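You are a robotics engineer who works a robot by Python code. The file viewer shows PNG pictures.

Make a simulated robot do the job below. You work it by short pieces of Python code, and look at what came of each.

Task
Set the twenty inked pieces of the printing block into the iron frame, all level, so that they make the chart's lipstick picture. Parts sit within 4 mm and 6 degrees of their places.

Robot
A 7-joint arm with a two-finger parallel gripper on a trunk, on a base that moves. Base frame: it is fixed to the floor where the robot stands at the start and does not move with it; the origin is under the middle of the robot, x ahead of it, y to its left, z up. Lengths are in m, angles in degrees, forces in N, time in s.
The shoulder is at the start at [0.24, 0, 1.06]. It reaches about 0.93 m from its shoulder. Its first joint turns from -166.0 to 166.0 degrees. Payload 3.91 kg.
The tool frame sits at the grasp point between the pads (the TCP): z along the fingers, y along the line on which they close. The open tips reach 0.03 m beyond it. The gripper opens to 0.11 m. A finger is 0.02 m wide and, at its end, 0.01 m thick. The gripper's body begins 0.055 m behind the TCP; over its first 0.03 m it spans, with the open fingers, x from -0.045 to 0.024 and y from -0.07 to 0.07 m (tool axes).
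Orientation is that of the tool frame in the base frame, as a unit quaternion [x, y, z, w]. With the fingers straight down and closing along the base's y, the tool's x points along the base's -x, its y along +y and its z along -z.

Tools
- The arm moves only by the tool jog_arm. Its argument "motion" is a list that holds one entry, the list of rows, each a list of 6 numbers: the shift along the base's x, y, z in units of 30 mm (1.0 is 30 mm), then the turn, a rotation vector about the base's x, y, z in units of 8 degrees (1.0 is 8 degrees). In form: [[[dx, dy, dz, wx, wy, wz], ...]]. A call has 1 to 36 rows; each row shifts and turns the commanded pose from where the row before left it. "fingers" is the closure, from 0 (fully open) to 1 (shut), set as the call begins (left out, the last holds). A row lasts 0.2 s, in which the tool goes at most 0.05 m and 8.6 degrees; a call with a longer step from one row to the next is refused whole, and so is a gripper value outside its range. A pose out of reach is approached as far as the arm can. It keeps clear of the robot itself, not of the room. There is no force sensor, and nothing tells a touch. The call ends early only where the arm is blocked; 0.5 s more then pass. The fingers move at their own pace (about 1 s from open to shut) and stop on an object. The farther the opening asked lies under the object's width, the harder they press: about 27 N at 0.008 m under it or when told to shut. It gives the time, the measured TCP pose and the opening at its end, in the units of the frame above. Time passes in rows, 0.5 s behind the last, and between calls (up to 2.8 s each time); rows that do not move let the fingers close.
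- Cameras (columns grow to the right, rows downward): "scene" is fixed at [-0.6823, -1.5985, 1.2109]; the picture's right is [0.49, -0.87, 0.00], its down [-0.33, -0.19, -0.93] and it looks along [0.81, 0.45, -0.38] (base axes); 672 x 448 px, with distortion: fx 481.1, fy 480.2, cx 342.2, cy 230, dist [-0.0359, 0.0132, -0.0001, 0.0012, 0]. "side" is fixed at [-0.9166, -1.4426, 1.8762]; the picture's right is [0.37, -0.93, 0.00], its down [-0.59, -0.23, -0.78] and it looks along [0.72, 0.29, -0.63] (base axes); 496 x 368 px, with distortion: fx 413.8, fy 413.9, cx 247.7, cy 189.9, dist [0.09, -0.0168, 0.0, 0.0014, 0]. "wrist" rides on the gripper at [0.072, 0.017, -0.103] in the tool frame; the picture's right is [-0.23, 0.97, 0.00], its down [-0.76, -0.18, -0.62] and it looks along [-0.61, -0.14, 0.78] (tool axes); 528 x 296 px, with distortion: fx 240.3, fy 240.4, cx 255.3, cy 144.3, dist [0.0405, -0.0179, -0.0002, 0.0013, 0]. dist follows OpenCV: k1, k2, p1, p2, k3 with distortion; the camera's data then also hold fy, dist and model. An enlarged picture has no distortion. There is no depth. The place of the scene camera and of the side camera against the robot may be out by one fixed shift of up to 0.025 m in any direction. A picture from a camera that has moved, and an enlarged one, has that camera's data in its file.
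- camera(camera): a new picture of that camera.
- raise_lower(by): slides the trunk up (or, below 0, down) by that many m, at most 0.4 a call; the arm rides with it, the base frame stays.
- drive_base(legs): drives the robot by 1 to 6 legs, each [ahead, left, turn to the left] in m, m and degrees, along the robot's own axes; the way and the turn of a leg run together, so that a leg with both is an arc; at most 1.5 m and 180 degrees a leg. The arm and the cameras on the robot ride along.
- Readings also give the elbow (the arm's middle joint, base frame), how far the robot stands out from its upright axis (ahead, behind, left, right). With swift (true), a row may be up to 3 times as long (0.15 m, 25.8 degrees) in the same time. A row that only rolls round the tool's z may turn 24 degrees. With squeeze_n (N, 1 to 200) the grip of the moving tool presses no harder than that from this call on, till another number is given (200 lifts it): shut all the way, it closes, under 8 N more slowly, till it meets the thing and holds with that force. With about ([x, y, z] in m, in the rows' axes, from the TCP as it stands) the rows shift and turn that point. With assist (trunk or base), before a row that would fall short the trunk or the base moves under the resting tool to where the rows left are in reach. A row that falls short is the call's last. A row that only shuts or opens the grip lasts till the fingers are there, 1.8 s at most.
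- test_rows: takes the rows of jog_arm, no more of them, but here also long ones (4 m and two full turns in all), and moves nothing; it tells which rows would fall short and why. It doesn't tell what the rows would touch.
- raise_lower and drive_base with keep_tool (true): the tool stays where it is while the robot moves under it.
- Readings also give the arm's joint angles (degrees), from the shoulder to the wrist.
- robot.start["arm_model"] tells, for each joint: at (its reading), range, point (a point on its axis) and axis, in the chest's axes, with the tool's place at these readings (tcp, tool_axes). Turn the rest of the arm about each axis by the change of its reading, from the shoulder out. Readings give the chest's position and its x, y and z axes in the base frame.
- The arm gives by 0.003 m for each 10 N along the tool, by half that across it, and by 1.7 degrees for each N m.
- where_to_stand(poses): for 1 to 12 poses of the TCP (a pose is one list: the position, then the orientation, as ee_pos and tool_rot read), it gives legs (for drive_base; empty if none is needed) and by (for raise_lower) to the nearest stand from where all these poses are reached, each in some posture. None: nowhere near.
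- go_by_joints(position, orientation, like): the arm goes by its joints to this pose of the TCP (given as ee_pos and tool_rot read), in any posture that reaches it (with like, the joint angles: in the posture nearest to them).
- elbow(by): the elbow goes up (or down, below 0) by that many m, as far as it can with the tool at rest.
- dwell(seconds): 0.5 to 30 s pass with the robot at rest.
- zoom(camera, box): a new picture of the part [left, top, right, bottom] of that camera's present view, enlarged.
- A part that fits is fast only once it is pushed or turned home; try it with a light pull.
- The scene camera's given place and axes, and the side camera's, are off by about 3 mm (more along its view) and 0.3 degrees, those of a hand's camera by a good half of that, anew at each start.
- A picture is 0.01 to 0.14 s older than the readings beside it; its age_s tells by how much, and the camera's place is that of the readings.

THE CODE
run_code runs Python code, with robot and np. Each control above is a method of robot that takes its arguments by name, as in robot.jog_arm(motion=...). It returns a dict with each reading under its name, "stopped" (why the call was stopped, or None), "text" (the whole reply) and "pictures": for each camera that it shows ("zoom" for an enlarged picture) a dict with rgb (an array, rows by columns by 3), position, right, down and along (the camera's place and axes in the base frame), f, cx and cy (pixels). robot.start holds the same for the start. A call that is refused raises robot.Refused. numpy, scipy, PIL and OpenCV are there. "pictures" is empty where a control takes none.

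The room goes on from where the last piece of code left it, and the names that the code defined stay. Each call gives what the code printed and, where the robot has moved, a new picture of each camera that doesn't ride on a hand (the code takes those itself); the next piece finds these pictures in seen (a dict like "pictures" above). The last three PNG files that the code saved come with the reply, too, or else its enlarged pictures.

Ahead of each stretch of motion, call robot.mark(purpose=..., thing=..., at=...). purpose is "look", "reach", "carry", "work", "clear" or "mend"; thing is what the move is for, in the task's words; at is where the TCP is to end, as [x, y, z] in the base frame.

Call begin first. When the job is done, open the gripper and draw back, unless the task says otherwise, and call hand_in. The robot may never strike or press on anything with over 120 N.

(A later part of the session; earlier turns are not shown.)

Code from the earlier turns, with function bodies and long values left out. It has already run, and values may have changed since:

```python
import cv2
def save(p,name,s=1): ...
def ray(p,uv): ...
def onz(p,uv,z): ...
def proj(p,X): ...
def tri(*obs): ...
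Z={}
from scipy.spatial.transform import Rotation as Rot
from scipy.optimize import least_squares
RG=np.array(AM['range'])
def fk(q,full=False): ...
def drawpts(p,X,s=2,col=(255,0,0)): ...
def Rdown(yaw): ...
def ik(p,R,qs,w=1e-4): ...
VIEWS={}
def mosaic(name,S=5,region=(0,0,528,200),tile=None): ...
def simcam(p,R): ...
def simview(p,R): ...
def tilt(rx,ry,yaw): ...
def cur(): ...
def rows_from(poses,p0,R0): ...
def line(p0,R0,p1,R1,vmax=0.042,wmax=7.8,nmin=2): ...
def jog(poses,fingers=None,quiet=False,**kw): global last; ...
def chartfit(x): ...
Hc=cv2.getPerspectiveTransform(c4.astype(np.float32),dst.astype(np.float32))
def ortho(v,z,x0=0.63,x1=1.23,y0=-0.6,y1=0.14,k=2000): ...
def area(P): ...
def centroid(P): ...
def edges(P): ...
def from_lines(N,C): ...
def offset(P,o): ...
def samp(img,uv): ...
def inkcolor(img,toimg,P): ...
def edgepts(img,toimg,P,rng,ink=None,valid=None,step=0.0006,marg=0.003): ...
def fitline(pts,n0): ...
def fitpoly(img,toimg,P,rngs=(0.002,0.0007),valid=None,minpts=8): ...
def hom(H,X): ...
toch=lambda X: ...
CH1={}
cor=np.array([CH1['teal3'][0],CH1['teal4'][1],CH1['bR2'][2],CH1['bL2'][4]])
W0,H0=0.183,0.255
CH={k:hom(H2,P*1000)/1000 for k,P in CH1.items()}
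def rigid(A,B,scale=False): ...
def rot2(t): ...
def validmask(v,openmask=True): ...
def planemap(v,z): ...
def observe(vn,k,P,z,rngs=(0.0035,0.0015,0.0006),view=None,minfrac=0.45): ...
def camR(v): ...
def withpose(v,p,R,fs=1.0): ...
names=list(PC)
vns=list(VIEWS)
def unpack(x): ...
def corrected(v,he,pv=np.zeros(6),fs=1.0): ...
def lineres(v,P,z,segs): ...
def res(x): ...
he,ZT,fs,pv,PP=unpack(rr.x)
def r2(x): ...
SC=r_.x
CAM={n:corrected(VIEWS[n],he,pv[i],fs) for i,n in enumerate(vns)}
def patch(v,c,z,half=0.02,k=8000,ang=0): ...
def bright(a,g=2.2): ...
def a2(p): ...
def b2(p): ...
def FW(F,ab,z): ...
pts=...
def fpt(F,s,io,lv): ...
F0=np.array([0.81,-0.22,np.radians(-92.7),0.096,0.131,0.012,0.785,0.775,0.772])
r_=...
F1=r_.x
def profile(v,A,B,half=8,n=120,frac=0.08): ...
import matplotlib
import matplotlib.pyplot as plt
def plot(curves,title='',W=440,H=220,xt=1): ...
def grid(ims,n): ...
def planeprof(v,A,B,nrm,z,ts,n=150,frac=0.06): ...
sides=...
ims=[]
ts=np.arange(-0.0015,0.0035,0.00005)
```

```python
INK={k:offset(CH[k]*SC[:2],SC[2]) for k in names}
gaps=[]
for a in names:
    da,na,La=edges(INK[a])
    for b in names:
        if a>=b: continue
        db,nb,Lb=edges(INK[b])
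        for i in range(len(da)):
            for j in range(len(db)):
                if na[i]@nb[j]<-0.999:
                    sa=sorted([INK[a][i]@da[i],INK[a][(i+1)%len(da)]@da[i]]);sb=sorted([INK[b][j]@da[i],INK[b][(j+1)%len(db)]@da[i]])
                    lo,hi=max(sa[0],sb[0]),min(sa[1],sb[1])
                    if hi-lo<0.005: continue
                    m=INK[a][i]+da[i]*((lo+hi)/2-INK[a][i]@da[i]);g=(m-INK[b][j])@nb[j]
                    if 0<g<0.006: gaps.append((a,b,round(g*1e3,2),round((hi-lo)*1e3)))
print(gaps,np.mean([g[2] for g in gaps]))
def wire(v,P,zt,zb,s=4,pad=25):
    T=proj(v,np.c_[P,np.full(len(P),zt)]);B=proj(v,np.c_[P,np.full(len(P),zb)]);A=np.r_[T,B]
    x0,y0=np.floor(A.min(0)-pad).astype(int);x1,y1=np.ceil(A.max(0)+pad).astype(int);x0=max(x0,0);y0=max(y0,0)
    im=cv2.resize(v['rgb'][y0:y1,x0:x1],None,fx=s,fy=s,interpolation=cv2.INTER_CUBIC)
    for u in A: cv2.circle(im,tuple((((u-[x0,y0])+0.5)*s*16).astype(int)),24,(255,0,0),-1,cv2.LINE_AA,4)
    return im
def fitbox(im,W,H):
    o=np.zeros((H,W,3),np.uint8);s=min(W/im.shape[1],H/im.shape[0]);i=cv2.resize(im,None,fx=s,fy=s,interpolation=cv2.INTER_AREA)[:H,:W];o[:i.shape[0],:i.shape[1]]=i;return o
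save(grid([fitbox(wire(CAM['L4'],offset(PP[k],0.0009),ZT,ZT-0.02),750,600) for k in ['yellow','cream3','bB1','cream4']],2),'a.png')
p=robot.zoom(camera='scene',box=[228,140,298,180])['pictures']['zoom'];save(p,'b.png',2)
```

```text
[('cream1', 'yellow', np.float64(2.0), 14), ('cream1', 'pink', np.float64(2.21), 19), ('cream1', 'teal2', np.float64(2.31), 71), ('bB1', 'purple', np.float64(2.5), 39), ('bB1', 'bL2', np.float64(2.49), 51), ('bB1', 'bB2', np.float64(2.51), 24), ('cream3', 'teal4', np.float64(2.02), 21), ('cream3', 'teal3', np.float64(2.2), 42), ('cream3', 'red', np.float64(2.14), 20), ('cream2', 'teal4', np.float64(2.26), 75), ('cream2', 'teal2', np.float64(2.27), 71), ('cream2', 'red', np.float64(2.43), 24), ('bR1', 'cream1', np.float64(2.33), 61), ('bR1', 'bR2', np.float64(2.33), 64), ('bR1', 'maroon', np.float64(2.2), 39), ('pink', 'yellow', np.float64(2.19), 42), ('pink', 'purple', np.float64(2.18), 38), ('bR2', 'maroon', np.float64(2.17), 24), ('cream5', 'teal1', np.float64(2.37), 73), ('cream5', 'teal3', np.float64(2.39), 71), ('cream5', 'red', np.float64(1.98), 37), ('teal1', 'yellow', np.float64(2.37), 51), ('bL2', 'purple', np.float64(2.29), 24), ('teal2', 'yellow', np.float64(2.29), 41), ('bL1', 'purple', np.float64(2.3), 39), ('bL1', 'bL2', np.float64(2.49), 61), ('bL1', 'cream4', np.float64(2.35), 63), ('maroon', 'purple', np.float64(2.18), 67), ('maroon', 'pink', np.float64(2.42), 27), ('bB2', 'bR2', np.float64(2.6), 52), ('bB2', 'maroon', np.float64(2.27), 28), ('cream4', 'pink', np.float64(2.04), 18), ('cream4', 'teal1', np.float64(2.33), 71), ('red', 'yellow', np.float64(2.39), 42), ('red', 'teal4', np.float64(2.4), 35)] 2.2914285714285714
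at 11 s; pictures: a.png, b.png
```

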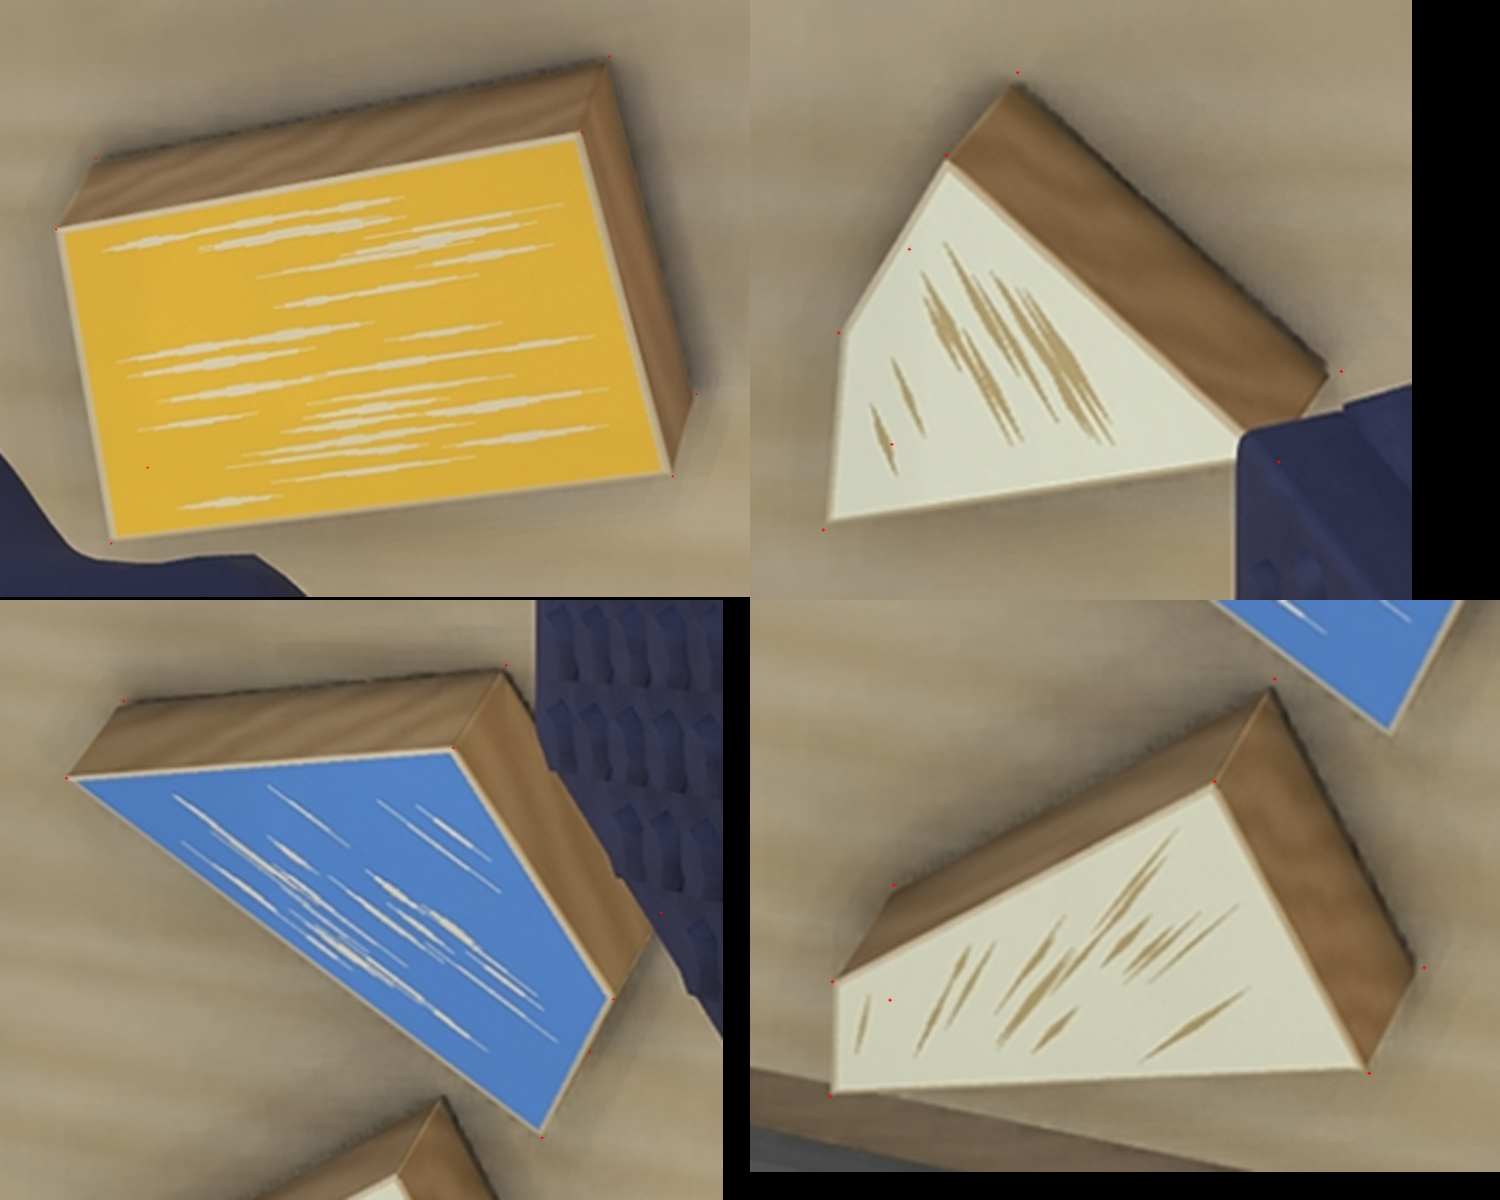

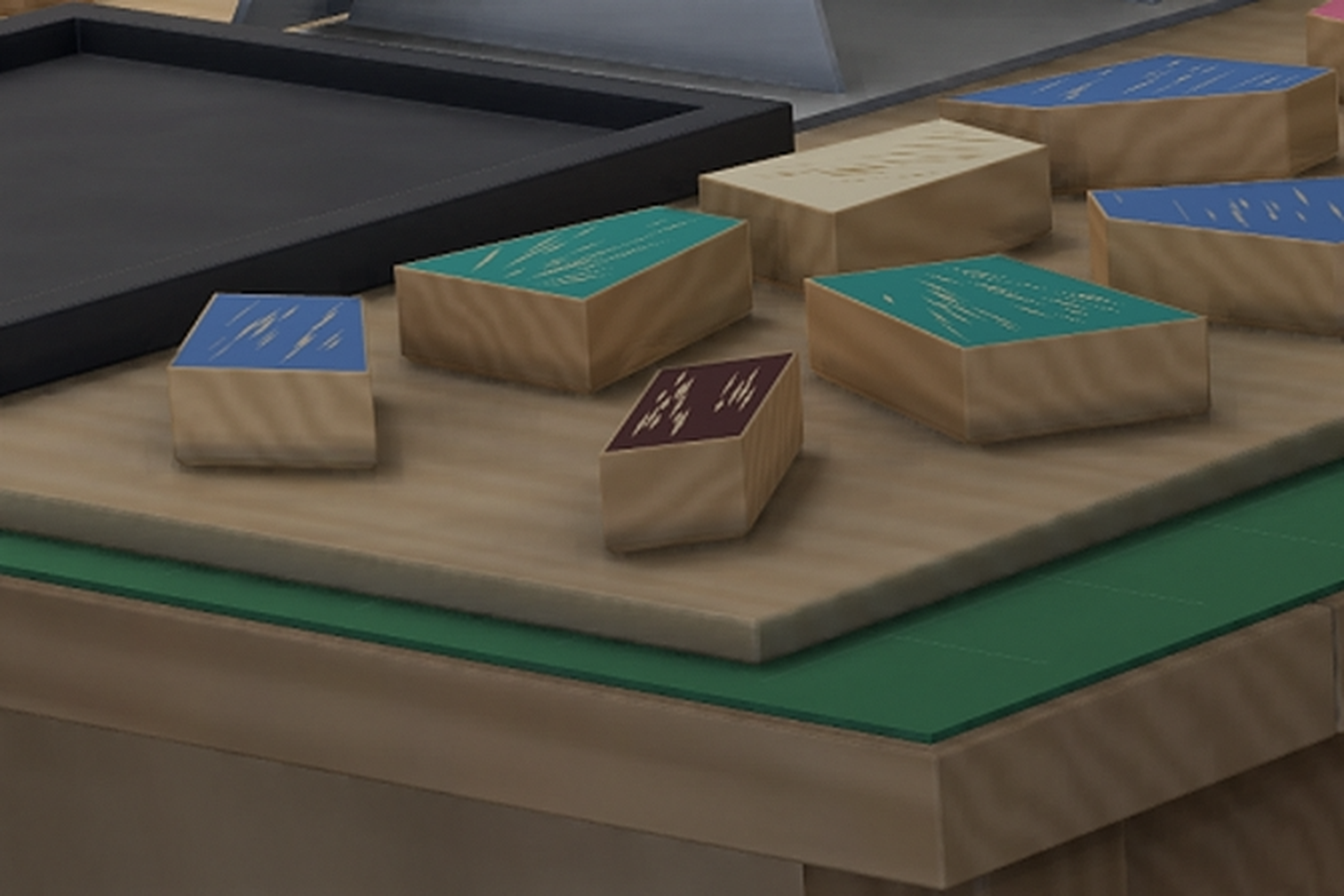

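```python
# chart plate pose from the corrected camera, using the ink corners
c_img=toch(cor)
Wc,Hh=W0*SC[0],H0*SC[1]
def chartQ(x): return x[:3]+(np.array([[-Wc,Hh,0],[Wc,Hh,0],[Wc,-Hh,0],[-Wc,-Hh,0]])/2*x[6])@Rot.from_rotvec(x[3:6]).as_matrix().T
R0=np.array([[-1,0,0],[0,-0.44,0.9],[0,0.9,0.44]]).T
# bottom near corner also seen in L3
r_=least_squares(lambda x:np.r_[(proj(CAM['L4'],chartQ(x))-c_img).ravel(),proj(CAM['L3'],chartQ(x)[2])[0]-[841,559]],np.r_[1.07,-0.21,0.89,Rot.from_matrix(R0).as_rotvec(),1],x_scale=0.01)
CQ=chartQ(r_.x);print(CQ,r_.x[6],r_.fun)
print('stand base',onz(CAM['L1'],[[605+700,516]],0.776),onz(CAM['L3'],[[574,557],[843,554]],0.776),'rib foot',onz(CAM['L1'],[[616+700,564],[835+700,560]],0.776))
print('table far edge',onz(CAM['L4'],(np.array([[770,640],[1140,712]])/0.85+[600,0])*1.2,0.762))
# gripper body from the start pictures
S4=Z['s4'];D1=Z['d1'];tcp0=np.array([0.2934,-0.3809,1.1061])
tipc=np.array([[-0.01,0.065],[-0.01,0.055],[0.01,0.055],[-0.01,-0.055],[-0.01,-0.065],[0.01,-0.065]])
tipuv=(np.array([(447,791),(472,796),(535,790),(775,816),(797,820),(860,812)])+.5)/2-.5
def shifted(p,d): q=dict(p);q['position']=p['position']+d;return q
ds=least_squares(lambda d:np.r_[(proj(shifted(S4,d),tcp0+np.c_[tipc,np.full(6,-0.03)])-tipuv).ravel(),d*30],np.zeros(3),x_scale=.01);print(ds.x,ds.fun)
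S4c=shifted(S4,ds.x)
def onplane(p,uv,ax,val):
    d=ray(p,uv);o=p['position'];return o+d*((val-o[ax])/d[:,ax])[:,None]
print('black front',onplane(S4c,np.array([(352,357),(367,442),(660,362),(670,449)])/2,0,tcp0[0]-0.024)-tcp0)
print('side',onplane(S4c,np.array([(670,449),(825,443),(815,360),(805,350),(795,240)])/2,1,tcp0[1]-0.0625)-tcp0)
print('camera',onplane(S4c,np.array([(122,170),(200,112),(290,200),(220,264),(195,70)])/2,1,tcp0[1]+0.017)-tcp0)
print('wrist',onplane(S4c,np.array([(385,100),(700,100),(372,10),(665,60)])/2,0,tcp0[0])-tcp0)
ims=[]
for k,vn in [('purple','L3'),('maroon','L2'),('yellow','L3')]:
    th,t,e,sc=rigid(INK[k],PP[k]);a=patch(CAM[vn],centroid(PP[k]),ZT,half=0.05,k=4000,ang=th+np.pi/2)
    c=centroid(CH1[k])*4000;M=np.array([[1,0,200-c[0]],[0,1,200-c[1]],[0,0,1]])@Hc
    ims+=[a,cv2.warpPerspective(VIEWS['L4']['rgb'],M,(400,400))]
save(grid(ims[0::2]+ims[1::2],3),'a.png')
save(robot.zoom(camera='scene',box=[95,0,207,85])['pictures']['zoom'],'b.png',1.5)
save(robot.zoom(camera='side',box=[170,40,270,115])['pictures']['zoom'],'c.png',2)
```

```text
[[ 1.1705 -0.2838  1.002 ]
 [ 0.9821 -0.2755  1.002 ]
 [ 0.9879 -0.1468  0.7772]
 [ 1.1763 -0.1552  0.7773]] 1.006068987804186 [-0.7449  0.2276  0.363  -0.0045 -0.287   0.3541  0.5764 -0.5838  0.1181 -0.1762]
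stand base [[ 0.9779 -0.3131  0.776 ]] [[ 0.9786 -0.3109  0.776 ]
 [ 0.9852 -0.1454  0.776 ]] rib foot [[ 1.0142 -0.3033  0.776 ]
 [ 1.0187 -0.167   0.776 ]]
table far edge [[ 1.2442 -0.2246  0.762 ]
 [ 1.2467  0.0052  0.762 ]]
[ 0.0004 -0.0122  0.0077] [-0.6593  1.1159 -0.1417 -0.4219  1.7285 -0.8404 -2.7601  0.5826  0.314  -0.3771  1.5852 -0.0716  0.0112 -0.3672  0.2321]
black front [[-0.024   0.0532  0.0745]
 [-0.024   0.0531  0.0549]
 [-0.024  -0.0579  0.0748]
 [-0.024  -0.0568  0.0555]]
side [[-0.0287 -0.0625  0.0558]
 [ 0.0167 -0.0625  0.0555]
 [ 0.0172 -0.0625  0.0744]
 [ 0.0146 -0.0625  0.0767]
 [ 0.0163 -0.0625  0.1013]]
camera [[-0.1022  0.017   0.1167]
 [-0.0797  0.017   0.1291]
 [-0.0602  0.017   0.1103]
 [-0.0815  0.017   0.0965]
 [-0.0791  0.017   0.138 ]]
wrist [[ 0.      0.0567  0.1328]
 [ 0.     -0.056   0.1321]
 [ 0.      0.056   0.153 ]
 [ 0.     -0.0459  0.1409]]
at 11 s; pictures: a.png, b.png, c.png
```

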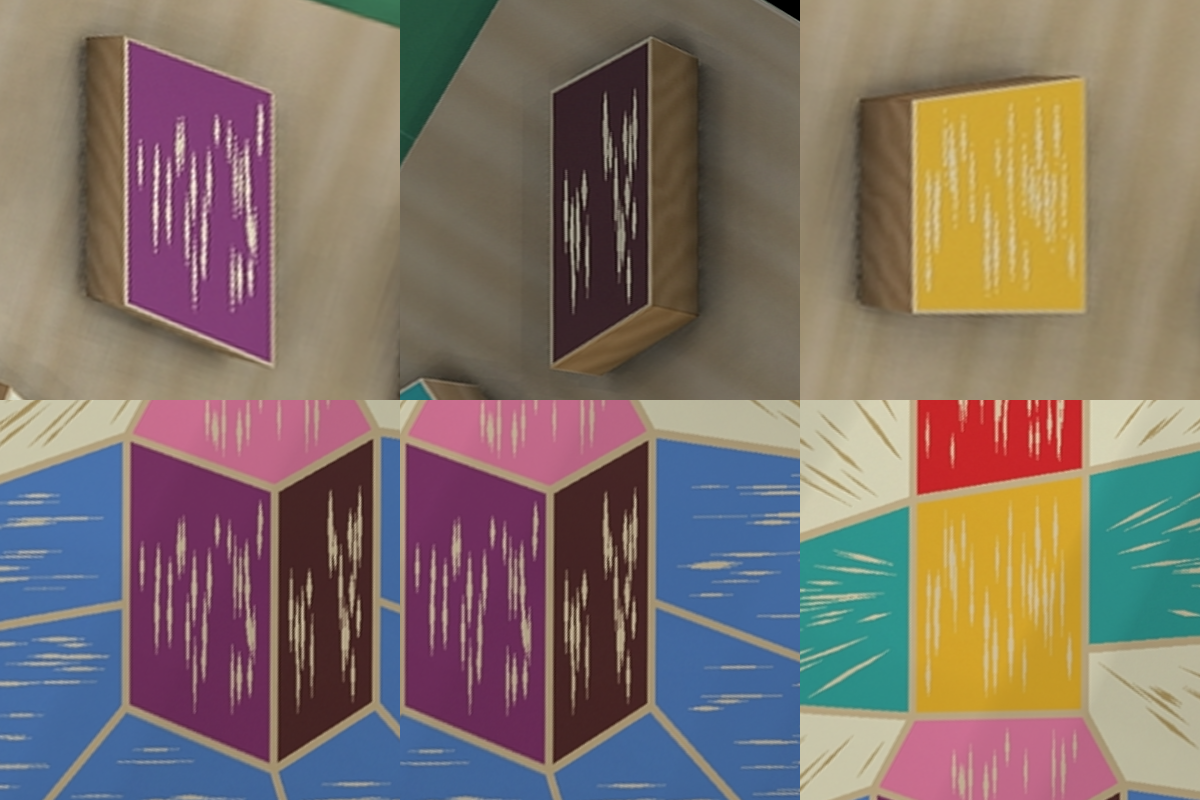

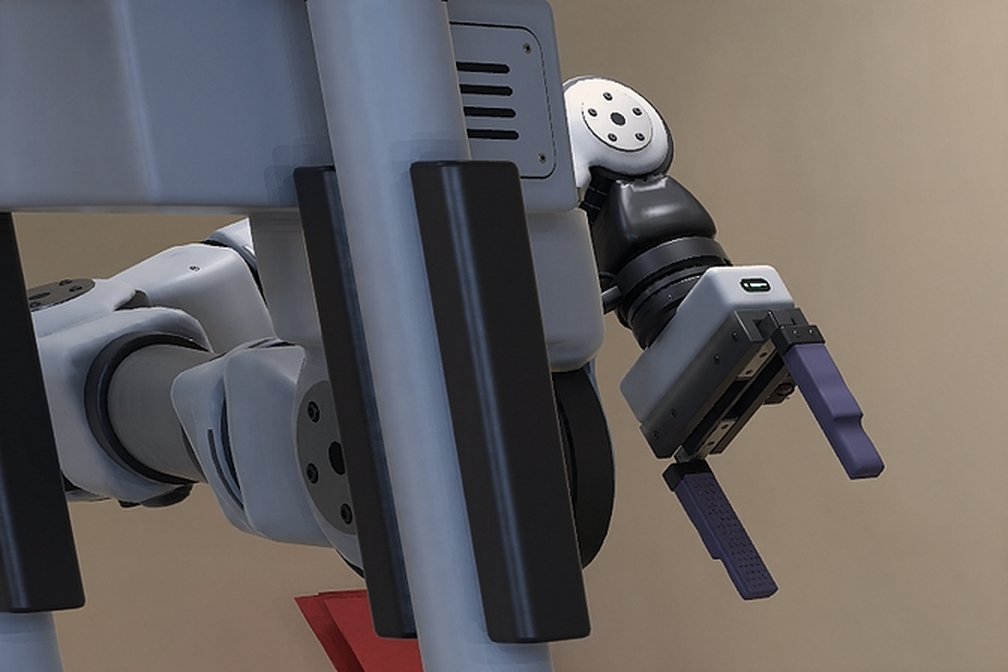

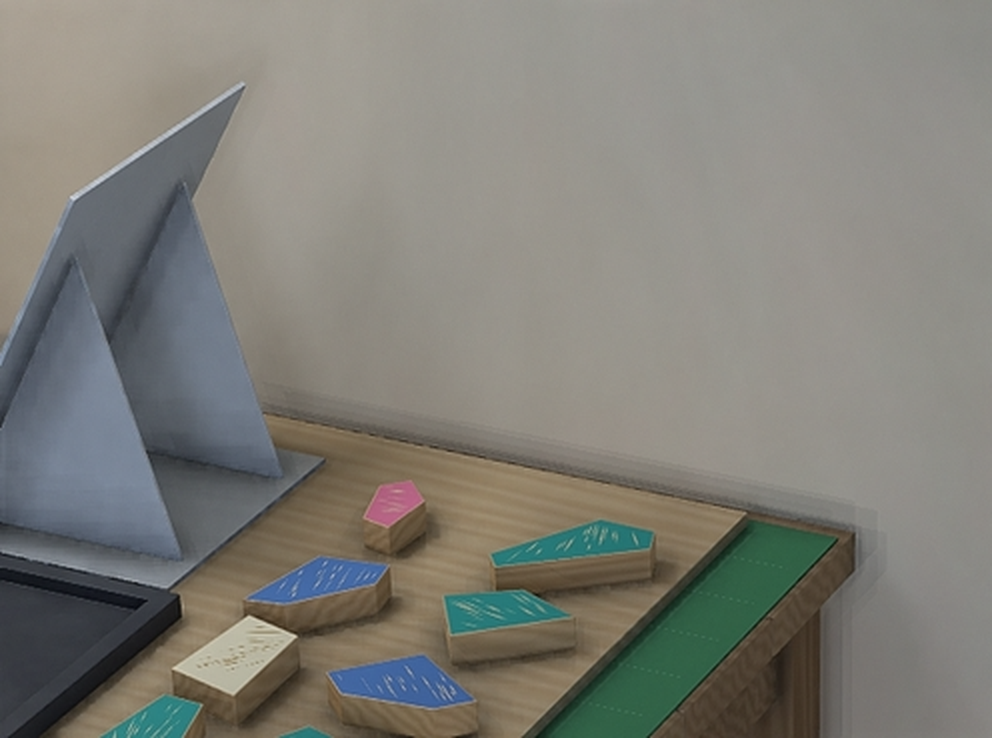

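```python
# regularised cells
raw={k:offset(INK[k],0.001145) for k in names}
allv=np.concatenate(list(raw.values()));print(allv.min(0),allv.max(0))
E=[(k,i) for k in names for i in range(len(raw[k]))];par={e:e for e in E}
def find(e):
    while par[e]!=e:e=par[e]
    return e
def seg(k,i): return raw[k][i],raw[k][(i+1)%len(raw[k])]
ADJ={k:set() for k in names}
for e in E:
    A,B=seg(*e);d=(B-A)/np.linalg.norm(B-A);n=np.array([d[1],-d[0]])
    for f in E:
        if f[0]==e[0]:continue
        C,D_=seg(*f);d2=(D_-C)/np.linalg.norm(D_-C)
        if d@d2<-0.998 and abs(((C+D_)/2-A)@n)<0.0012 and min((C-A)@d,(B-A)@d)-max((D_-A)@d,0)>0.005: par[find(e)]=find(f);ADJ[e[0]].add(f[0])
HW,HH=0.095,0.130
sx=HW/((Wc+2*SC[2]+0.00229)/2);sy=HH/((Hh+2*SC[2]+0.00229)/2);print(sx,sy)
CELL={};BORD={k:[] for k in names}
for k in names:
    N=[];C=[];d,n,L=edges(raw[k])
    for i in range(len(d)):
        G=[f for f in E if find(f)==find((k,i))]
        if len(G)==1:
            nn=np.round(n[i]);cc=HW if nn[0] else HH;assert abs(nn@n[i])>0.999,(k,i);BORD[k].append(i)
        else:
            X=np.concatenate([np.linspace(*seg(*f),max(3,int(np.linalg.norm(np.subtract(*seg(*f)))/0.003))) for f in G])*[sx,sy];m=X.mean(0);nn=np.linalg.svd(X-m)[2][1];nn=nn*np.sign(nn@n[i]);cc=nn@m
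        N.append(nn);C.append(cc)
    CELL[k]=from_lines(N,C)
print(sum(area(P) for P in CELL.values()),4*HW*HH)
OUT={k:offset(CELL[k],-0.0003) for k in names};INK={k:offset(CELL[k],-0.00115) for k in names}
POSE={}
for k in names:
    th,t,e,sc=rigid(INK[k],PP[k]);POSE[k]=np.r_[t,th];print(k,round(e*1e3,2),round(sc,4),end='; ')
def clip(P,n,c):
    o=[]
    for a,b in zip(P,np.roll(P,-1,0)):
        da,db=a@n-c,b@n-c
        if da<=0:o.append(a)
        if da*db<0:o.append(a+(b-a)*da/(da-db))
    return np.array(o).reshape(-1,2)
def sep(P,Q):
    best=-1e9
    for A,B in((P,Q),(Q,P)):
        d,n,L=edges(A);best=max(best,((B@n.T).min(0)-(A*n).sum(1)).max())
    return best
def grip(k,phi,s):
    """closing axis u at angle phi (picture coords), pad centre s along v from the centroid"""
    P=OUT[k];c=centroid(P);u=np.array([np.cos(phi),np.sin(phi)]);v=np.array([-u[1],u[0]])
    Q=np.c_[(P-c)@u,(P-c)@v];d,n,L=edges(Q);S=clip(clip(Q,np.array([0,1.]),s+0.0095),np.array([0,-1.]),-(s-0.0095))
    if len(S)<3:return None
    g=dict(k=k,phi=phi,s=s,u=u,v=v);I=[];W=[];T=[]
    for sg in(1,-1):
        m=(sg*S[:,0]).max();t=S[sg*S[:,0]>m-0.00025];I.append((t[:,1].min(),t[:,1].max()))
        if np.ptp(t[:,1])>0.003:T.append('flat');W.append(0)
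        elif abs(abs(t[0,1]-s)-0.0095)<1e-6:
            i=np.argmin(abs(n@t[0]-(n*Q).sum(1)));T.append('wedge');W.append(np.degrees(np.arccos(abs(n[i,0]))))
        else:T.append('vertex');W.append(0)
    lo,hi=max(I[0][0],I[1][0]),min(I[0][1],I[1][1])
    g.update(w=np.ptp(S[:,0]),c=c+u*(S[:,0].max()+S[:,0].min())/2+v*s,T=T,W=W,I=I,ov=hi-lo,com=0 if lo<=0<=hi else min(abs(lo),abs(hi)))
    return g
def fingers(g,op=0.004,th=0.0105,hw=0.0105):
    return [g['c']+np.array([[a,b] for a,b in[(0,-hw),(op+th,-hw),(op+th,hw),(0,hw)]]).dot([sg*g['u'],g['v']])+sg*g['u']*g['w']/2 for sg in(1,-1)]
def covers(g,op=0.004,m=0.0005): return sorted({j for f in fingers(g,op) for j in names if j!=g['k'] and sep(f,OUT[j])<m})
def toW(pose,P): return P@rot2(pose[2]).T+pose[:2]
def pickblock(g,op=0.006): return sorted({j for f in fingers(g,op) for j in names if j!=g['k'] and sep(toW(POSE[g['k']],f),toW(POSE[j],OUT[j]))<0.002})
print()
for k in ['teal3','cream3','teal4','red','cream5','cream2','teal1','yellow','teal2','cream4','pink','cream1','bL1','purple','maroon','bR1','bL2','bB1','bB2','bR2']:
    d,n,L=edges(OUT[k]);an=np.arctan2(n[:,1],n[:,0]);ph=list(an)
    for i in range(len(an)):
        for j in range(i):
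            if -0.999<n[i]@n[j]<-0.85: b=n[i]-n[j];ph.append(np.arctan2(b[1],b[0]))
    seenp=[];print('==',k,'c',np.round(centroid(OUT[k])*1e3))
    for phi in ph:
        phi=(phi+np.pi/2)%np.pi-np.pi/2
        if any(abs(np.sin(phi-x))<0.006 for x in seenp):continue
        seenp.append(phi);G=[grip(k,phi,s) for s in np.arange(-0.026,0.0261,0.001)]
        G=[g for g in G if g and g['ov']>-0.0005 and max(g['W'])<16 and g['com']<0.016 and g['w']<0.095]
        grp={}
        for g in G: grp.setdefault((tuple(g['T']),tuple(covers(g))),[]).append(g)
        for (T,cv),gs in grp.items():
            if len(gs)<2: continue
            g=gs[len(gs)//2];print(f"  phi {np.degrees(phi):6.1f} s {gs[0]['s']*1e3:.0f}..{gs[-1]['s']*1e3:.0f} w {g['w']*1e3:.0f} {T} W {max(g['W']):.0f} ov {max(x['ov'] for x in gs)*1e3:.0f} com {min(x['com'] for x in gs)*1e3:.0f} covers {cv} pick {pickblock(g)}")
```

```text
lat') W 0 ov 16 com 2 covers ('pink', 'teal2', 'yellow') pick []
  phi    0.0 s 13..24 w 72 ('flat', 'flat') W 0 ov 14 com 4 covers ('teal2', 'yellow') pick []
  phi  -86.6 s -25..-21 w 38 ('wedge', 'flat') W 12 ov 0 com 11 covers ('bR1', 'maroon', 'teal2') pick []
  phi  -86.6 s -20..6 w 41 ('wedge', 'flat') W 12 ov 0 com 0 covers ('bR1', 'teal2') pick []
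  phi   14.7 s -17..-7 w 67 ('wedge', 'wedge') W 15 ov 0 com 0 covers ('bR1', 'maroon', 'pink') pick []
  phi   14.7 s -6..1 w 72 ('wedge', 'wedge') W 15 ov -0 com 4 covers ('maroon', 'pink') pick []
  phi   87.3 s -6..17 w 41 ('wedge', 'wedge') W 6 ov 0 com 0 covers ('bR1', 'teal2') pick []
  phi   87.3 s 18..20 w 38 ('wedge', 'wedge') W 6 ov 0 com 9 covers ('bR1', 'maroon', 'teal2') pick []
  phi   87.3 s 21..25 w 37 ('wedge', 'wedge') W 6 ov 0 com 12 covers ('bR1', 'maroon', 'pink', 'teal2') pick []
== bL1 c [-62. -49.]
  phi  -80.8 s -25..6 w 36 ('flat', 'wedge') W 9 ov 0 com 0 covers ('bL2', 'cream4') pick []
  phi   -0.1 s -22..-20 w 62 ('vertex', 'flat') W 0 ov 3 com 10 covers ('bL2', 'purple') pick []
  phi   -0.1 s -19..-4 w 62 ('flat', 'flat') W 0 ov 19 com 0 covers ('bL2', 'purple') pick []
  phi   -0.1 s -2..12 w 62 ('flat', 'flat') W 0 ov 19 com 0 covers ('cream4', 'purple') pick []
  phi   -0.1 s 13..14 w 62 ('flat', 'flat') W 0 ov 4 com 4 covers ('cream4', 'pink', 'purple') pick ['teal1']
  phi   -0.1 s 15..17 w 62 ('flat', 'vertex') W 0 ov 2 com 6 covers ('cream4', 'pink', 'purple') pick ['teal1']
  phi  -72.2 s -25..6 w 36 ('wedge', 'flat') W 9 ov 0 com 0 covers ('bL2', 'cream4') pick []
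  phi  -76.5 s -25..6 w 36 ('wedge', 'wedge') W 4 ov 0 com 0 covers ('bL2', 'cream4') pick []
== purple c [-13. -62.]
  phi   67.5 s -16..-4 w 64 ('vertex', 'flat') W 0 ov 2 com 4 covers ('bB1', 'maroon', 'pink') pick []
  phi   67.5 s -13..-11 w 64 ('flat', 'flat') W 0 ov 5 com 1 covers ('bB1', 'maroon', 'pink') pick []
  phi   67.5 s -3..2 w 64 ('vertex', 'flat') W 0 ov 0 com 7 covers ('bB1', 'bL2', 'maroon', 'pink') pick []
  phi   67.5 s 4..13 w 64 ('wedge', 'flat') W 3 ov 0 com 0 covers ('bB1', 'bL2', 'pink') pick []
  phi   67.5 s 14..16 w 64 ('wedge', 'vertex') W 3 ov 0 com 5 covers ('bB1', 'bL2', 'pink') pick []
  phi   -0.0 s -25..-23 w 38 ('flat', 'flat') W 0 ov 13 com 13 covers ('bB1', 'bB2', 'bL2', 'maroon') pick []
  phi   -0.0 s -22..-17 w 38 ('flat', 'flat') W 0 ov 19 com 7 covers ('bB1', 'bL2', 'maroon') pick []
  phi   -0.0 s -16..-14 w 38 ('flat', 'flat') W 0 ov 19 com 4 covers ('bL2', 'maroon') pick []
  phi   -0.0 s -13..10 w 38 ('flat', 'flat') W 0 ov 19 com 0 covers ('bL1', 'bL2', 'maroon') pick []
  phi   -0.0 s 11..17 w 38 ('flat', 'flat') W 0 ov 19 com 2 covers ('bL1', 'maroon') pick []
  phi   -0.0 s 18..25 w 38 ('flat', 'flat') W 0 ov 19 com 9 covers ('bL1', 'maroon', 'pink') pick []
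  phi   70.1 s 1..2 w 64 ('flat', 'wedge') W 3 ov -0 com 7 covers ('bB1', 'bL2', 'maroon', 'pink') pick []
  phi   70.1 s 3..12 w 64 ('flat', 'wedge') W 3 ov 0 com 0 covers ('bB1', 'bL2', 'pink') pick []
  phi   70.1 s 13..15 w 64 ('flat', 'flat') W 0 ov 5 com 4 covers ('bB1', 'bL2', 'pink') pick []
  phi   70.1 s 16..18 w 64 ('flat', 'vertex') W 0 ov 2 com 7 covers ('bB1', 'bL2', 'pink') pick []
  phi   68.8 s 4..6 w 64 ('wedge', 'wedge') W 1 ov 0 com 3 covers ('bB1', 'bL2', 'pink') pick []
  phi   68.8 s 7..14 w 64 ('wedge', 'flat') W 1 ov 0 com 0 covers ('bB1', 'bL2', 'pink') pick []
  phi   68.8 s 15..17 w 64 ('wedge', 'vertex') W 1 ov 0 com 6 covers ('bB1', 'bL2', 'pink') pick []
== maroon c [ 19. -62.]
  phi   -0.0 s -25..-17 w 25 ('flat', 'flat') W 0 ov 19 com 7 covers ('bB2', 'bR2', 'purple') pick []
  phi   -0.0 s -15..10 w 25 ('flat', 'flat') W 0 ov 19 com 0 covers ('bR1', 'bR2', 'purple') pick []
  phi   -0.0 s 11..16 w 25 ('flat', 'flat') W 0 ov 19 com 2 covers ('bR1', 'purple') pick []
  phi   -0.0 s 17..25 w 25 ('flat', 'flat') W 0 ov 19 com 8 covers ('bR1', 'pink', 'purple') pick []
== bR1 c [ 65. -50.]
  phi   69.3 s -6..10 w 49 ('wedge', 'flat') W 12 ov 0 com 0 covers ('bR2', 'cream1') pick []
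  phi   69.3 s 11..25 w 46 ('wedge', 'flat') W 12 ov 0 com 2 covers ('bR2', 'cream1', 'maroon') pick []
  phi    0.0 s -21..-19 w 62 ('flat', 'vertex') W 0 ov 3 com 9 covers ('bR2', 'maroon') pick []
  phi    0.0 s -18..-2 w 62 ('flat', 'flat') W 0 ov 19 com 0 covers ('bR2', 'maroon') pick []
  phi    0.0 s -1..9 w 62 ('flat', 'flat') W 0 ov 19 com 0 covers ('maroon',) pick []
  phi    0.0 s 10..11 w 62 ('flat', 'flat') W 0 ov 19 com 1 covers ('cream1', 'maroon') pick []
  phi    0.0 s 12..25 w 62 ('flat', 'flat') W 0 ov 17 com 3 covers ('cream1', 'maroon', 'pink') pick []
  phi   81.2 s -6..16 w 48 ('flat', 'wedge') W 12 ov 0 com 0 covers ('bR2', 'cream1') pick []
  phi   81.2 s 17..25 w 45 ('flat', 'wedge') W 12 ov 0 com 8 covers ('bR2', 'cream1', 'maroon') pick []
  phi   75.3 s -6..13 w 48 ('wedge', 'wedge') W 6 ov 0 com 0 covers ('bR2', 'cream1') pick []
  phi   75.3 s 14..25 w 45 ('wedge', 'wedge') W 6 ov 0 com 5 covers ('bR2', 'cream1', 'maroon') pick []
== bL2 c [-67. -95.]
  phi  -90.0 s -25..-12 w 60 ('flat', 'wedge') W 9 ov 0 com 2 covers ('bL1',) pick []
  phi  -40.9 s -10..7 w 57 ('flat', 'vertex') W 0 ov 0 com 2 covers ('bB1', 'bL1') pick []
  phi   -0.1 s -3..-1 w 62 ('vertex', 'flat') W 0 ov 2 com 6 covers ('bB1', 'purple') pick []
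  phi   -0.1 s 0..11 w 62 ('flat', 'flat') W 0 ov 14 com 6 covers ('bB1', 'purple') pick []
  phi   -0.1 s 12..16 w 62 ('flat', 'flat') W 0 ov 16 com 6 covers ('bB1', 'bL1', 'purple') pick []
  phi   -0.1 s 17..25 w 62 ('flat', 'flat') W 0 ov 14 com 8 covers ('bL1', 'purple') pick []
  phi  -80.8 s -25..-17 w 60 ('wedge', 'flat') W 9 ov 0 com 7 covers ('bL1',) pick []
  phi  -80.8 s -16..1 w 60 ('vertex', 'flat') W 0 ov 0 com 6 covers ('bB1', 'bL1') pick []
  phi  -85.4 s -25..-15 w 60 ('wedge', 'wedge') W 5 ov 0 com 5 covers ('bL1',) pick []
== bB1 c [ -24. -114.]
  phi  -90.0 s -17..1 w 41 ('flat', 'vertex') W 0 ov 0 com 8 covers ('bL2', 'purple') pick []
  phi   17.5 s -11..-10 w 77 ('flat', 'vertex') W 0 ov 0 com 1 covers ('bB2', 'bL2') pick []
  phi   17.5 s -9..7 w 77 ('flat', 'vertex') W 0 ov 0 com 2 covers ('bB2', 'bL2', 'maroon', 'purple') pick []
  phi  -40.9 s 4..20 w 61 ('vertex', 'flat') W 0 ov 0 com 13 covers ('bB2', 'bL2', 'purple') pick []
  phi  -40.9 s 21..22 w 61 ('vertex', 'vertex') W 0 ov 0 com 13 covers ('bB2', 'bL2', 'purple') pick []
  phi   78.7 s -25..-20 w 32 ('wedge', 'wedge') W 11 ov 0 com 10 covers ('bB2', 'maroon', 'purple') pick ['cream4']
  phi   78.7 s -19..-13 w 34 ('wedge', 'wedge') W 11 ov 0 com 3 covers ('maroon', 'purple') pick []
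  phi   78.7 s -12..2 w 38 ('wedge', 'wedge') W 11 ov -0 com 0 covers ('purple',) pick []
== bB2 c [  34. -114.]
  phi  -90.0 s -10..-9 w 41 ('flat', 'vertex') W 0 ov 0 com 1 covers ('bB1', 'bR2', 'maroon') pick []
  phi  -90.0 s -8..8 w 41 ('flat', 'vertex') W 0 ov 0 com 1 covers ('bR2', 'maroon') pick []
  phi   42.6 s -8..9 w 41 ('flat', 'vertex') W 0 ov 0 com 1 covers ('bB1', 'bR2') pick []
  phi   30.0 s 6..15 w 39 ('wedge', 'wedge') W 13 ov 0 com 0 covers ('bB1', 'bR2') pick []
  phi   30.0 s 16..17 w 37 ('wedge', 'wedge') W 13 ov -0 com 7 covers ('bB1', 'bR2', 'purple') pick []
  phi   30.0 s 18..25 w 34 ('wedge', 'wedge') W 13 ov -0 com 9 covers ('bB1', 'bR2', 'maroon', 'purple') pick []
== bR2 c [ 66. -97.]
  phi   42.6 s -20..-2 w 47 ('vertex', 'flat') W 0 ov 0 com 10 covers ('bB2', 'bR1') pick []
  phi    0.0 s 0..1 w 62 ('flat', 'vertex') W 0 ov 1 com 9 covers ('bB2', 'maroon') pick []
  phi    0.0 s 3..17 w 62 ('flat', 'flat') W 0 ov 2 com 9 covers ('bB2', 'bR1', 'maroon') pick ['cream5']
  phi    0.0 s 18..19 w 62 ('wedge', 'flat') W 0 ov 2 com 9 covers ('bB2', 'bR1', 'maroon') pick ['cream5']
  phi   69.3 s -24..-7 w 50 ('flat', 'vertex') W 0 ov 0 com 16 covers ('bB2', 'bR1') pick []
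  phi   56.0 s -6..24 w 41 ('wedge', 'wedge') W 13 ov 0 com 0 covers ('bB2', 'bR1') pick []
  phi   79.7 s -25..-21 w 49 ('wedge', 'wedge') W 10 ov 0 com 11 covers ('bR1',) pick []
at 11 s; pictures: none, as the robot has not moved
```

```python
print(sx,sy)
for k in names:
    th,t,e,sc=rigid(INK[k],PP[k]);print(k,round(e*1e3,2),round(sc,4),end='; ')
print()
for k in ['teal3','cream3','teal4','red','cream5','cream2','teal1','yellow','teal2','cream4','pink','cream1']:
    d,n,L=edges(OUT[k]);an=np.arctan2(n[:,1],n[:,0]);ph=list(an)
    for i in range(len(an)):
        for j in range(i):
            if -0.999<n[i]@n[j]<-0.85: b=n[i]-n[j];ph.append(np.arctan2(b[1],b[0]))
    seenp=[];print('==',k,'c',np.round(centroid(OUT[k])*1e3))
    for phi in ph:
        phi=(phi+np.pi/2)%np.pi-np.pi/2
        if any(abs(np.sin(phi-x))<0.006 for x in seenp):continue
        seenp.append(phi);G=[grip(k,phi,s) for s in np.arange(-0.022,0.0221,0.001)]
        G=[g for g in G if g and g['ov']>-0.0005 and max(g['W'])<16 and g['com']<0.016 and g['w']<0.095 and not('wedge' in g['T'] and 'flat' in g['T'])]
        grp={}
        for g in G: grp.setdefault((tuple(g['T']),tuple(covers(g))),[]).append(g)
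        for (T,cv),gs in grp.items():
            if len(gs)<3: continue
            g=gs[len(gs)//2];print(f" {np.degrees(phi):.1f} s{gs[0]['s']*1e3:.0f}..{gs[-1]['s']*1e3:.0f} w{g['w']*1e3:.0f} {T[0][0]}{T[1][0]} W{max(g['W']):.0f} ov{max(x['ov'] for x in gs)*1e3:.0f} com{min(x['com'] for x in gs)*1e3:.0f} {' '.join(cv)} {pickblock(g) or ''}")
def layout_img(extra=[],k=3500):
    im=np.full((int(0.32*k),int(0.26*k),3),255,np.uint8);f=lambda P:(np.c_[P[:,0]+0.13,0.16-P[:,1]]*k*16).astype(np.int32)
    for n_ in names:
        cv2.polylines(im,[f(OUT[n_])],True,(0,0,0),1,cv2.LINE_AA,4);c=f(centroid(OUT[n_])[None])[0]//16;cv2.circle(im,tuple(c),3,(0,0,0),-1);cv2.putText(im,n_,tuple(c+[-20,18]),0,0.5,(0,0,0))
    for P,col in extra: cv2.polylines(im,[f(P)],True,col,1,cv2.LINE_AA,4)
    return im
save(layout_img(),'a.png')
```

```text
1.00199529540446 1.0014719005231247
yellow 0.12 0.9981; purple 0.36 0.9939; cream1 0.47 1.0121; bB1 0.25 0.9952; cream3 0.28 1.0117; cream2 0.45 1.0112; bR1 0.08 0.9981; pink 0.58 1.0188; bR2 0.41 0.9951; cream5 0.21 1.0045; teal1 0.2 0.9963; teal4 0.23 0.9969; teal3 0.32 0.9918; bL2 0.3 0.9995; teal2 0.13 1.0016; bL1 0.2 0.9963; maroon 0.1 0.9975; bB2 0.36 0.989; cream4 0.14 1.0037; red 0.8 0.9764; 
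== teal3 c [-66. 106.]
 34.3 s-14..4 w66 fv W0 ov0 com5 cream3 cream5 
 0.0 s-22..-5 w72 vf W0 ov0 com14 cream3 cream5 red 
 -85.2 s-6..22 w45 ww W5 ov-0 com0 cream5 
== cream3 c [-21. 116.]
 -45.1 s-18..-8 w44 fv W0 ov0 com9 cream5 red teal3 
 -45.1 s-5..0 w44 fv W0 ov0 com9 red teal3 teal4 
 -20.0 s-6..7 w46 fv W0 ov0 com3 red teal3 teal4 
 -20.0 s8..12 w46 fv W0 ov0 com3 teal3 teal4 
 -90.0 s-10..8 w37 vf W0 ov0 com1 cream5 red teal3 
 34.3 s-9..-3 w41 vf W0 ov0 com2 cream5 teal3 teal4 
 34.3 s-2..7 w41 vf W0 ov0 com2 teal3 teal4 
== teal4 c [ 42. 113.]
 -79.6 s-6..22 w37 ww W10 ov0 com0 cream2 
== red c [-1. 77.]
 -82.3 s-9..8 w53 fv W0 ov0 com0 cream3 teal4 yellow 
 0.2 s-22..-15 w43 ff W0 ov13 com5 cream2 cream5 teal1 teal2 yellow 
 0.2 s-14..-9 w43 ff W0 ov19 com0 cream2 cream5 teal2 yellow 
 0.2 s-8..-6 w43 ff W0 ov19 com0 cream2 cream5 teal2 
 0.2 s-3..2 w43 ff W0 ov19 com0 cream2 cream5 teal4 
 0.2 s5..13 w43 ff W0 ov12 com0 cream2 cream3 cream5 teal3 teal4 
 49.6 s-10..-3 w52 fv W0 ov0 com0 cream2 cream5 teal1 teal4 yellow 
 49.6 s-2..8 w52 fv W0 ov0 com1 cream5 teal1 teal4 yellow 
 -45.1 s-5..7 w54 vf W0 ov0 com4 cream2 cream3 cream5 teal2 teal3 yellow 
 -45.1 s10..12 w54 vf W0 ov0 com4 cream2 cream3 teal2 teal4 yellow 
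== cream5 c [-60.  63.]
 0.1 s-20..-18 w73 vf W0 ov2 com8 red teal1 yellow ['teal1']
 0.1 s-17..-1 w73 ff W0 ov19 com0 red teal1 yellow ['teal1']
 0.1 s2..6 w73 ff W0 ov19 com0 red 
 0.1 s7..18 w73 ff W0 ov19 com0 red teal3 
 0.1 s19..22 w73 ff W0 ov7 com10 cream3 red teal3 ['bR2']
 -76.8 s-6..19 w44 ww W4 ov0 com0 teal1 teal3 
 -76.8 s20..22 w42 ww W4 ov0 com11 teal1 teal3 yellow 
== cream2 c [61. 82.]
 0.0 s-19..-17 w72 vf W0 ov2 com7 red teal2 yellow 
 0.0 s-16..-14 w72 ff W0 ov5 com4 red teal2 yellow 
 0.0 s-13..-9 w72 ff W0 ov10 com0 red teal2 
 0.0 s-8..0 w72 ff W0 ov12 com0 red teal2 teal4 
 0.0 s1..8 w72 ff W0 ov10 com0 red teal4 
 0.0 s9..11 w72 fv W0 ov2 com0 red teal4 
 -74.0 s-22..6 w32 ww W5 ov0 com0 teal2 teal4 
== teal1 c [-54.  21.]
 -0.0 s-22..-13 w73 ff W0 ov14 com3 cream4 pink yellow 
 -0.0 s-12..-7 w73 ff W0 ov19 com0 cream4 yellow 
 -0.0 s-6..-3 w73 ff W0 ov19 com0 yellow ['cream5']
 -0.0 s-2..14 w73 ff W0 ov19 com0 cream5 yellow ['cream5']
 -0.0 s15..17 w73 fv W0 ov3 com6 cream5 yellow ['cream5']
 -83.8 s-22..6 w41 ww W11 ov0 com0 cream4 cream5 
== yellow c [ 1. 27.]
 -0.1 s-22..-18 w43 ff W0 ov19 com8 cream1 cream4 pink teal1 teal2 
 -0.1 s-16..-1 w43 ff W0 ov19 com0 cream1 teal1 teal2 
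 -0.1 s0..10 w43 ff W0 ov19 com0 teal1 teal2 
 -0.1 s11..14 w44 ff W0 ov19 com2 cream5 teal1 teal2 
 -0.1 s15..20 w44 ff W0 ov19 com6 cream5 red teal1 teal2 
 -86.0 s-22..-15 w55 ww W4 ov0 com5 cream4 cream5 pink red 
 -86.0 s-14..-9 w56 ww W4 ov0 com0 cream5 pink red 
 -86.0 s-8..6 w57 ww W4 ov0 com2 pink red 
== teal2 c [60. 41.]
 0.0 s-22..-12 w72 ff W0 ov19 com2 cream1 yellow 
 0.0 s-11..4 w72 ff W0 ov19 com0 yellow 
 0.0 s7..22 w72 ff W0 ov19 com0 cream2 red yellow 
 -82.8 s-22..6 w48 ww W4 ov0 com0 cream1 cream2 
== cream4 c [-66. -15.]
 0.0 s3..21 w73 vf W0 ov0 com12 pink teal1 yellow 
 -83.4 s-6..20 w33 ww W11 ov0 com0 bL1 teal1 
 -14.6 s-5..-1 w66 ww W15 ov0 com5 bL1 pink purple 
== pink c [  1. -16.]
 -89.7 s-4..10 w31 vf W0 ov0 com5 maroon purple yellow 
 -89.7 s11..14 w31 vf W0 ov0 com5 cream1 maroon purple yellow 
 80.2 s3..14 w29 ww W10 ov0 com0 purple yellow 
 80.2 s15..17 w27 ww W10 ov0 com6 purple teal1 yellow 
 80.2 s18..22 w25 ww W10 ov-0 com9 bL1 purple teal1 yellow 
 -75.7 s15..17 w29 ww W14 ov-0 com6 bR1 cream1 maroon yellow 
 -75.7 s18..22 w27 ww W14 ov0 com9 bR1 cream1 maroon teal2 yellow 
== cream1 c [62. -4.]
 29.4 s-5..10 w73 vf W0 ov0 com3 bR1 maroon pink teal2 
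 0.0 s-7..-5 w72 fv W0 ov3 com2 pink yellow 
 0.0 s-4..7 w72 ff W0 ov15 com2 pink yellow 
 0.0 s8..12 w72 ff W0 ov16 com2 pink teal2 yellow 
 0.0 s13..22 w72 ff W0 ov14 com4 teal2 yellow 
 14.7 s-17..-7 w67 ww W15 ov0 com0 bR1 maroon pink 
 14.7 s-6..1 w72 ww W15 ov-0 com4 maroon pink 
 87.3 s-6..17 w41 ww W6 ov0 com0 bR1 teal2 
 87.3 s18..20 w38 ww W6 ov0 com9 bR1 maroon teal2
at 11 s; pictures: a.png
```

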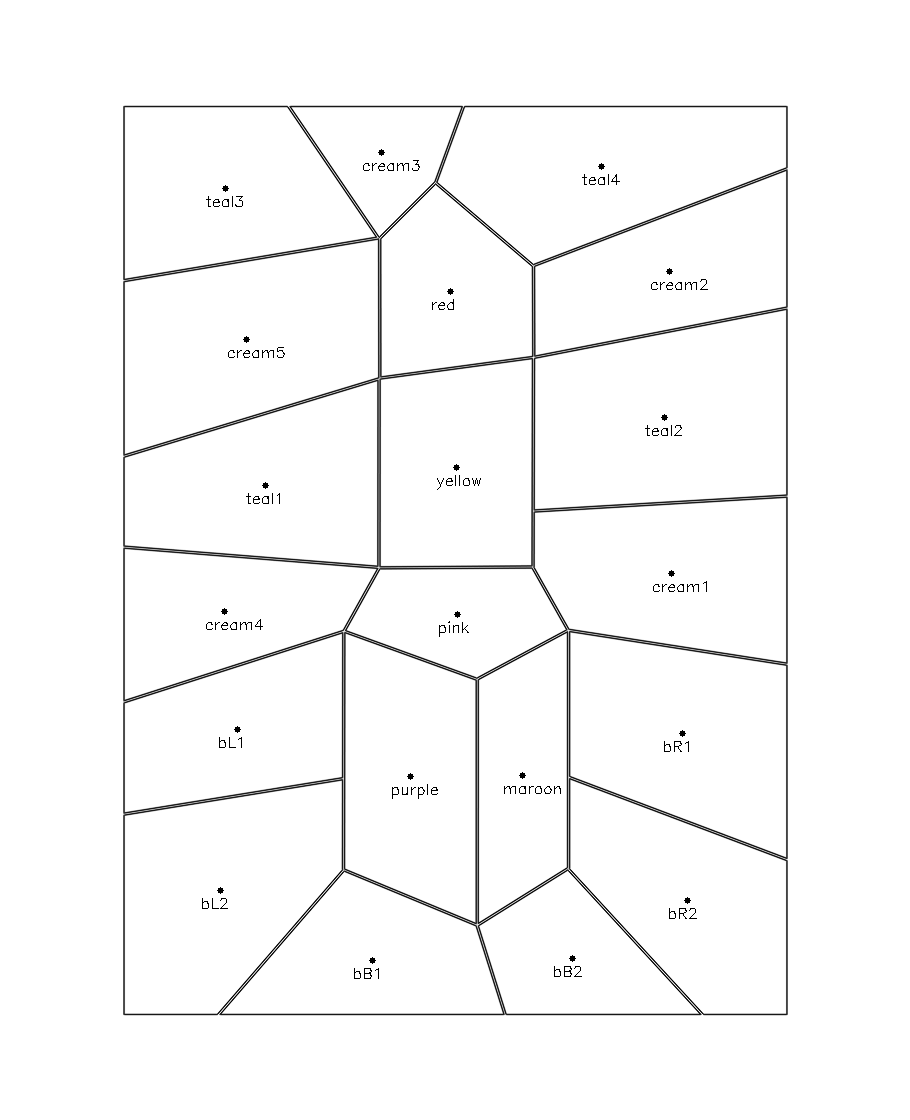

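```python
def jac(q):
    p,R,pts,axs=fk(q,True);return p,R,np.r_[np.cross(axs,p-pts).T,axs.T]
def simik(q,poses,ch,sub=3,wts=np.ones(7)):
    q=np.array(q,float);Q=[]
    for P,Rr in poses:
        for it in range(12):
            p,R,J=jac(q);e=np.r_[P-ch-p,Rot.from_matrix(Rr@R.T).as_rotvec()]
            if np.linalg.norm(e)<1e-5:break
            free=np.ones(7)/wts
            for _ in range(3):
                Jw=J*free;dq=np.degrees(free*(Jw.T@np.linalg.solve(Jw@Jw.T+1e-6*np.eye(6),e)));dq*=min(1,3/np.abs(dq).max())
                bad=((q+dq>RG[:,1])|(q+dq<RG[:,0]))&(free>0)
                if not bad.any():break
                free=free*~bad
            q=q+dq
        Q.append(np.r_[q,np.linalg.norm(e)])
    return np.array(Q)
prev=VIEWS['L0'];
for n in ['L1','L2','L3','L4']:
    v=VIEWS[n];Q=simik(prev['q'],line(prev['ee'],Rot.from_quat(prev['rot']).as_matrix(),v['ee'],Rot.from_quat(v['rot']).as_matrix(),vmax=0.01,wmax=2),np.array([0.371,-0.209,1.15]))
    print(n,np.round(Q[-1],1),v['q']);prev=v
v=VIEWS['L4']
save(np.hstack([bright(v['rgb'][620:920,900:1250],1.8),bright(v['rgb'][400:700,2100:2450],1.8)]),'a.png',2)
```

```text
L1 [-19.5  95.1  55.7 123.7  65.  114.4  58.8   0. ] [-27.  108.   62.3 123.4  59.1 101.2  66.1]
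L2 [-67.1  87.3  54.4 141.2  56.1 114.5  88.7   0. ] [-76.5 102.3  59.6 140.8  52.7 100.3  99.2]
L3 [-100.8   93.3   56.6  123.6   66.9  114.9  140.9    0. ] [-107.6  105.3   62.9  123.7   61.4  102.5  147. ]
L4 [-83.2  91.3  72.   87.7  54.4 102.4 169.    0. ] [-83.1  91.4  72.1  88.   54.2 102.1 168.8]
at 11 s; pictures: a.png
```

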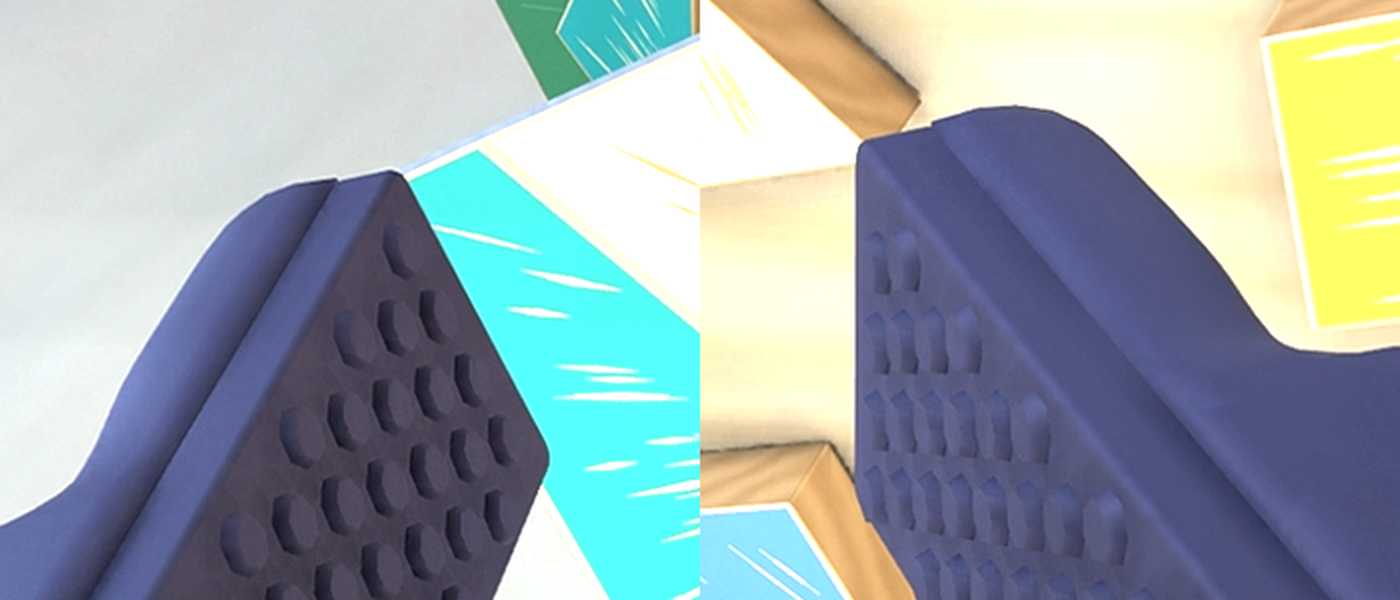

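```python
tuv=np.array([(np.array([402,166])+.5)/2-.5+[900,620],(np.array([553,462])+.5)/2-.5+[900,620],(np.array([156,140])+.5)/2-.5+[2100,400],(np.array([156,513])+.5)/2-.5+[2100,400]])
# camera orientation in tool frame from the adjusted views
HR=Rot.from_matrix([Rot.from_quat(VIEWS[n]['rot']).as_matrix().T@camR(CAM[n]) for n in vns]);HRm=HR.mean().as_matrix()
print((HR*HR.mean().inv()).as_rotvec(degrees=True))
HP=np.array([Rot.from_quat(VIEWS[n]['rot']).as_matrix().T@(CAM[n]['position']-VIEWS[n]['ee']) for n in vns]);print(HP,HP.mean(0))
def tf(x):
    X=np.array([[x[3],-0.055,0.03],[-x[3],-0.055,0.03],[x[3],0.055,0.03],[-x[3],0.055,0.03]])
    return (proj(withpose(VIEWS['L4'],x[:3],HRm),X)-tuv).ravel()
r_=least_squares(tf,[0.073,0.017,-0.104,0.01],x_scale=.001);print(r_.x,r_.fun)
```

```text
[[ 0.1864 -0.0082  0.0158]
 [-0.1335 -0.0049  0.0143]
 [ 0.0144  0.0378 -0.0596]
 [-0.0427  0.0173  0.0503]
 [-0.0245 -0.042  -0.0207]]
[[ 0.0738  0.0167 -0.1056]
 [ 0.0742  0.016  -0.1053]
 [ 0.073   0.0175 -0.1063]
 [ 0.0739  0.0164 -0.1054]
 [ 0.0735  0.0151 -0.1043]] [ 0.0737  0.0163 -0.1054]
[ 0.0721  0.0164 -0.102   0.0099] [-1.5779  0.2595  2.07    1.6139  0.0918  0.4649 -0.4319 -2.2223]
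at 11 s; pictures: none, as the robot has not moved
```

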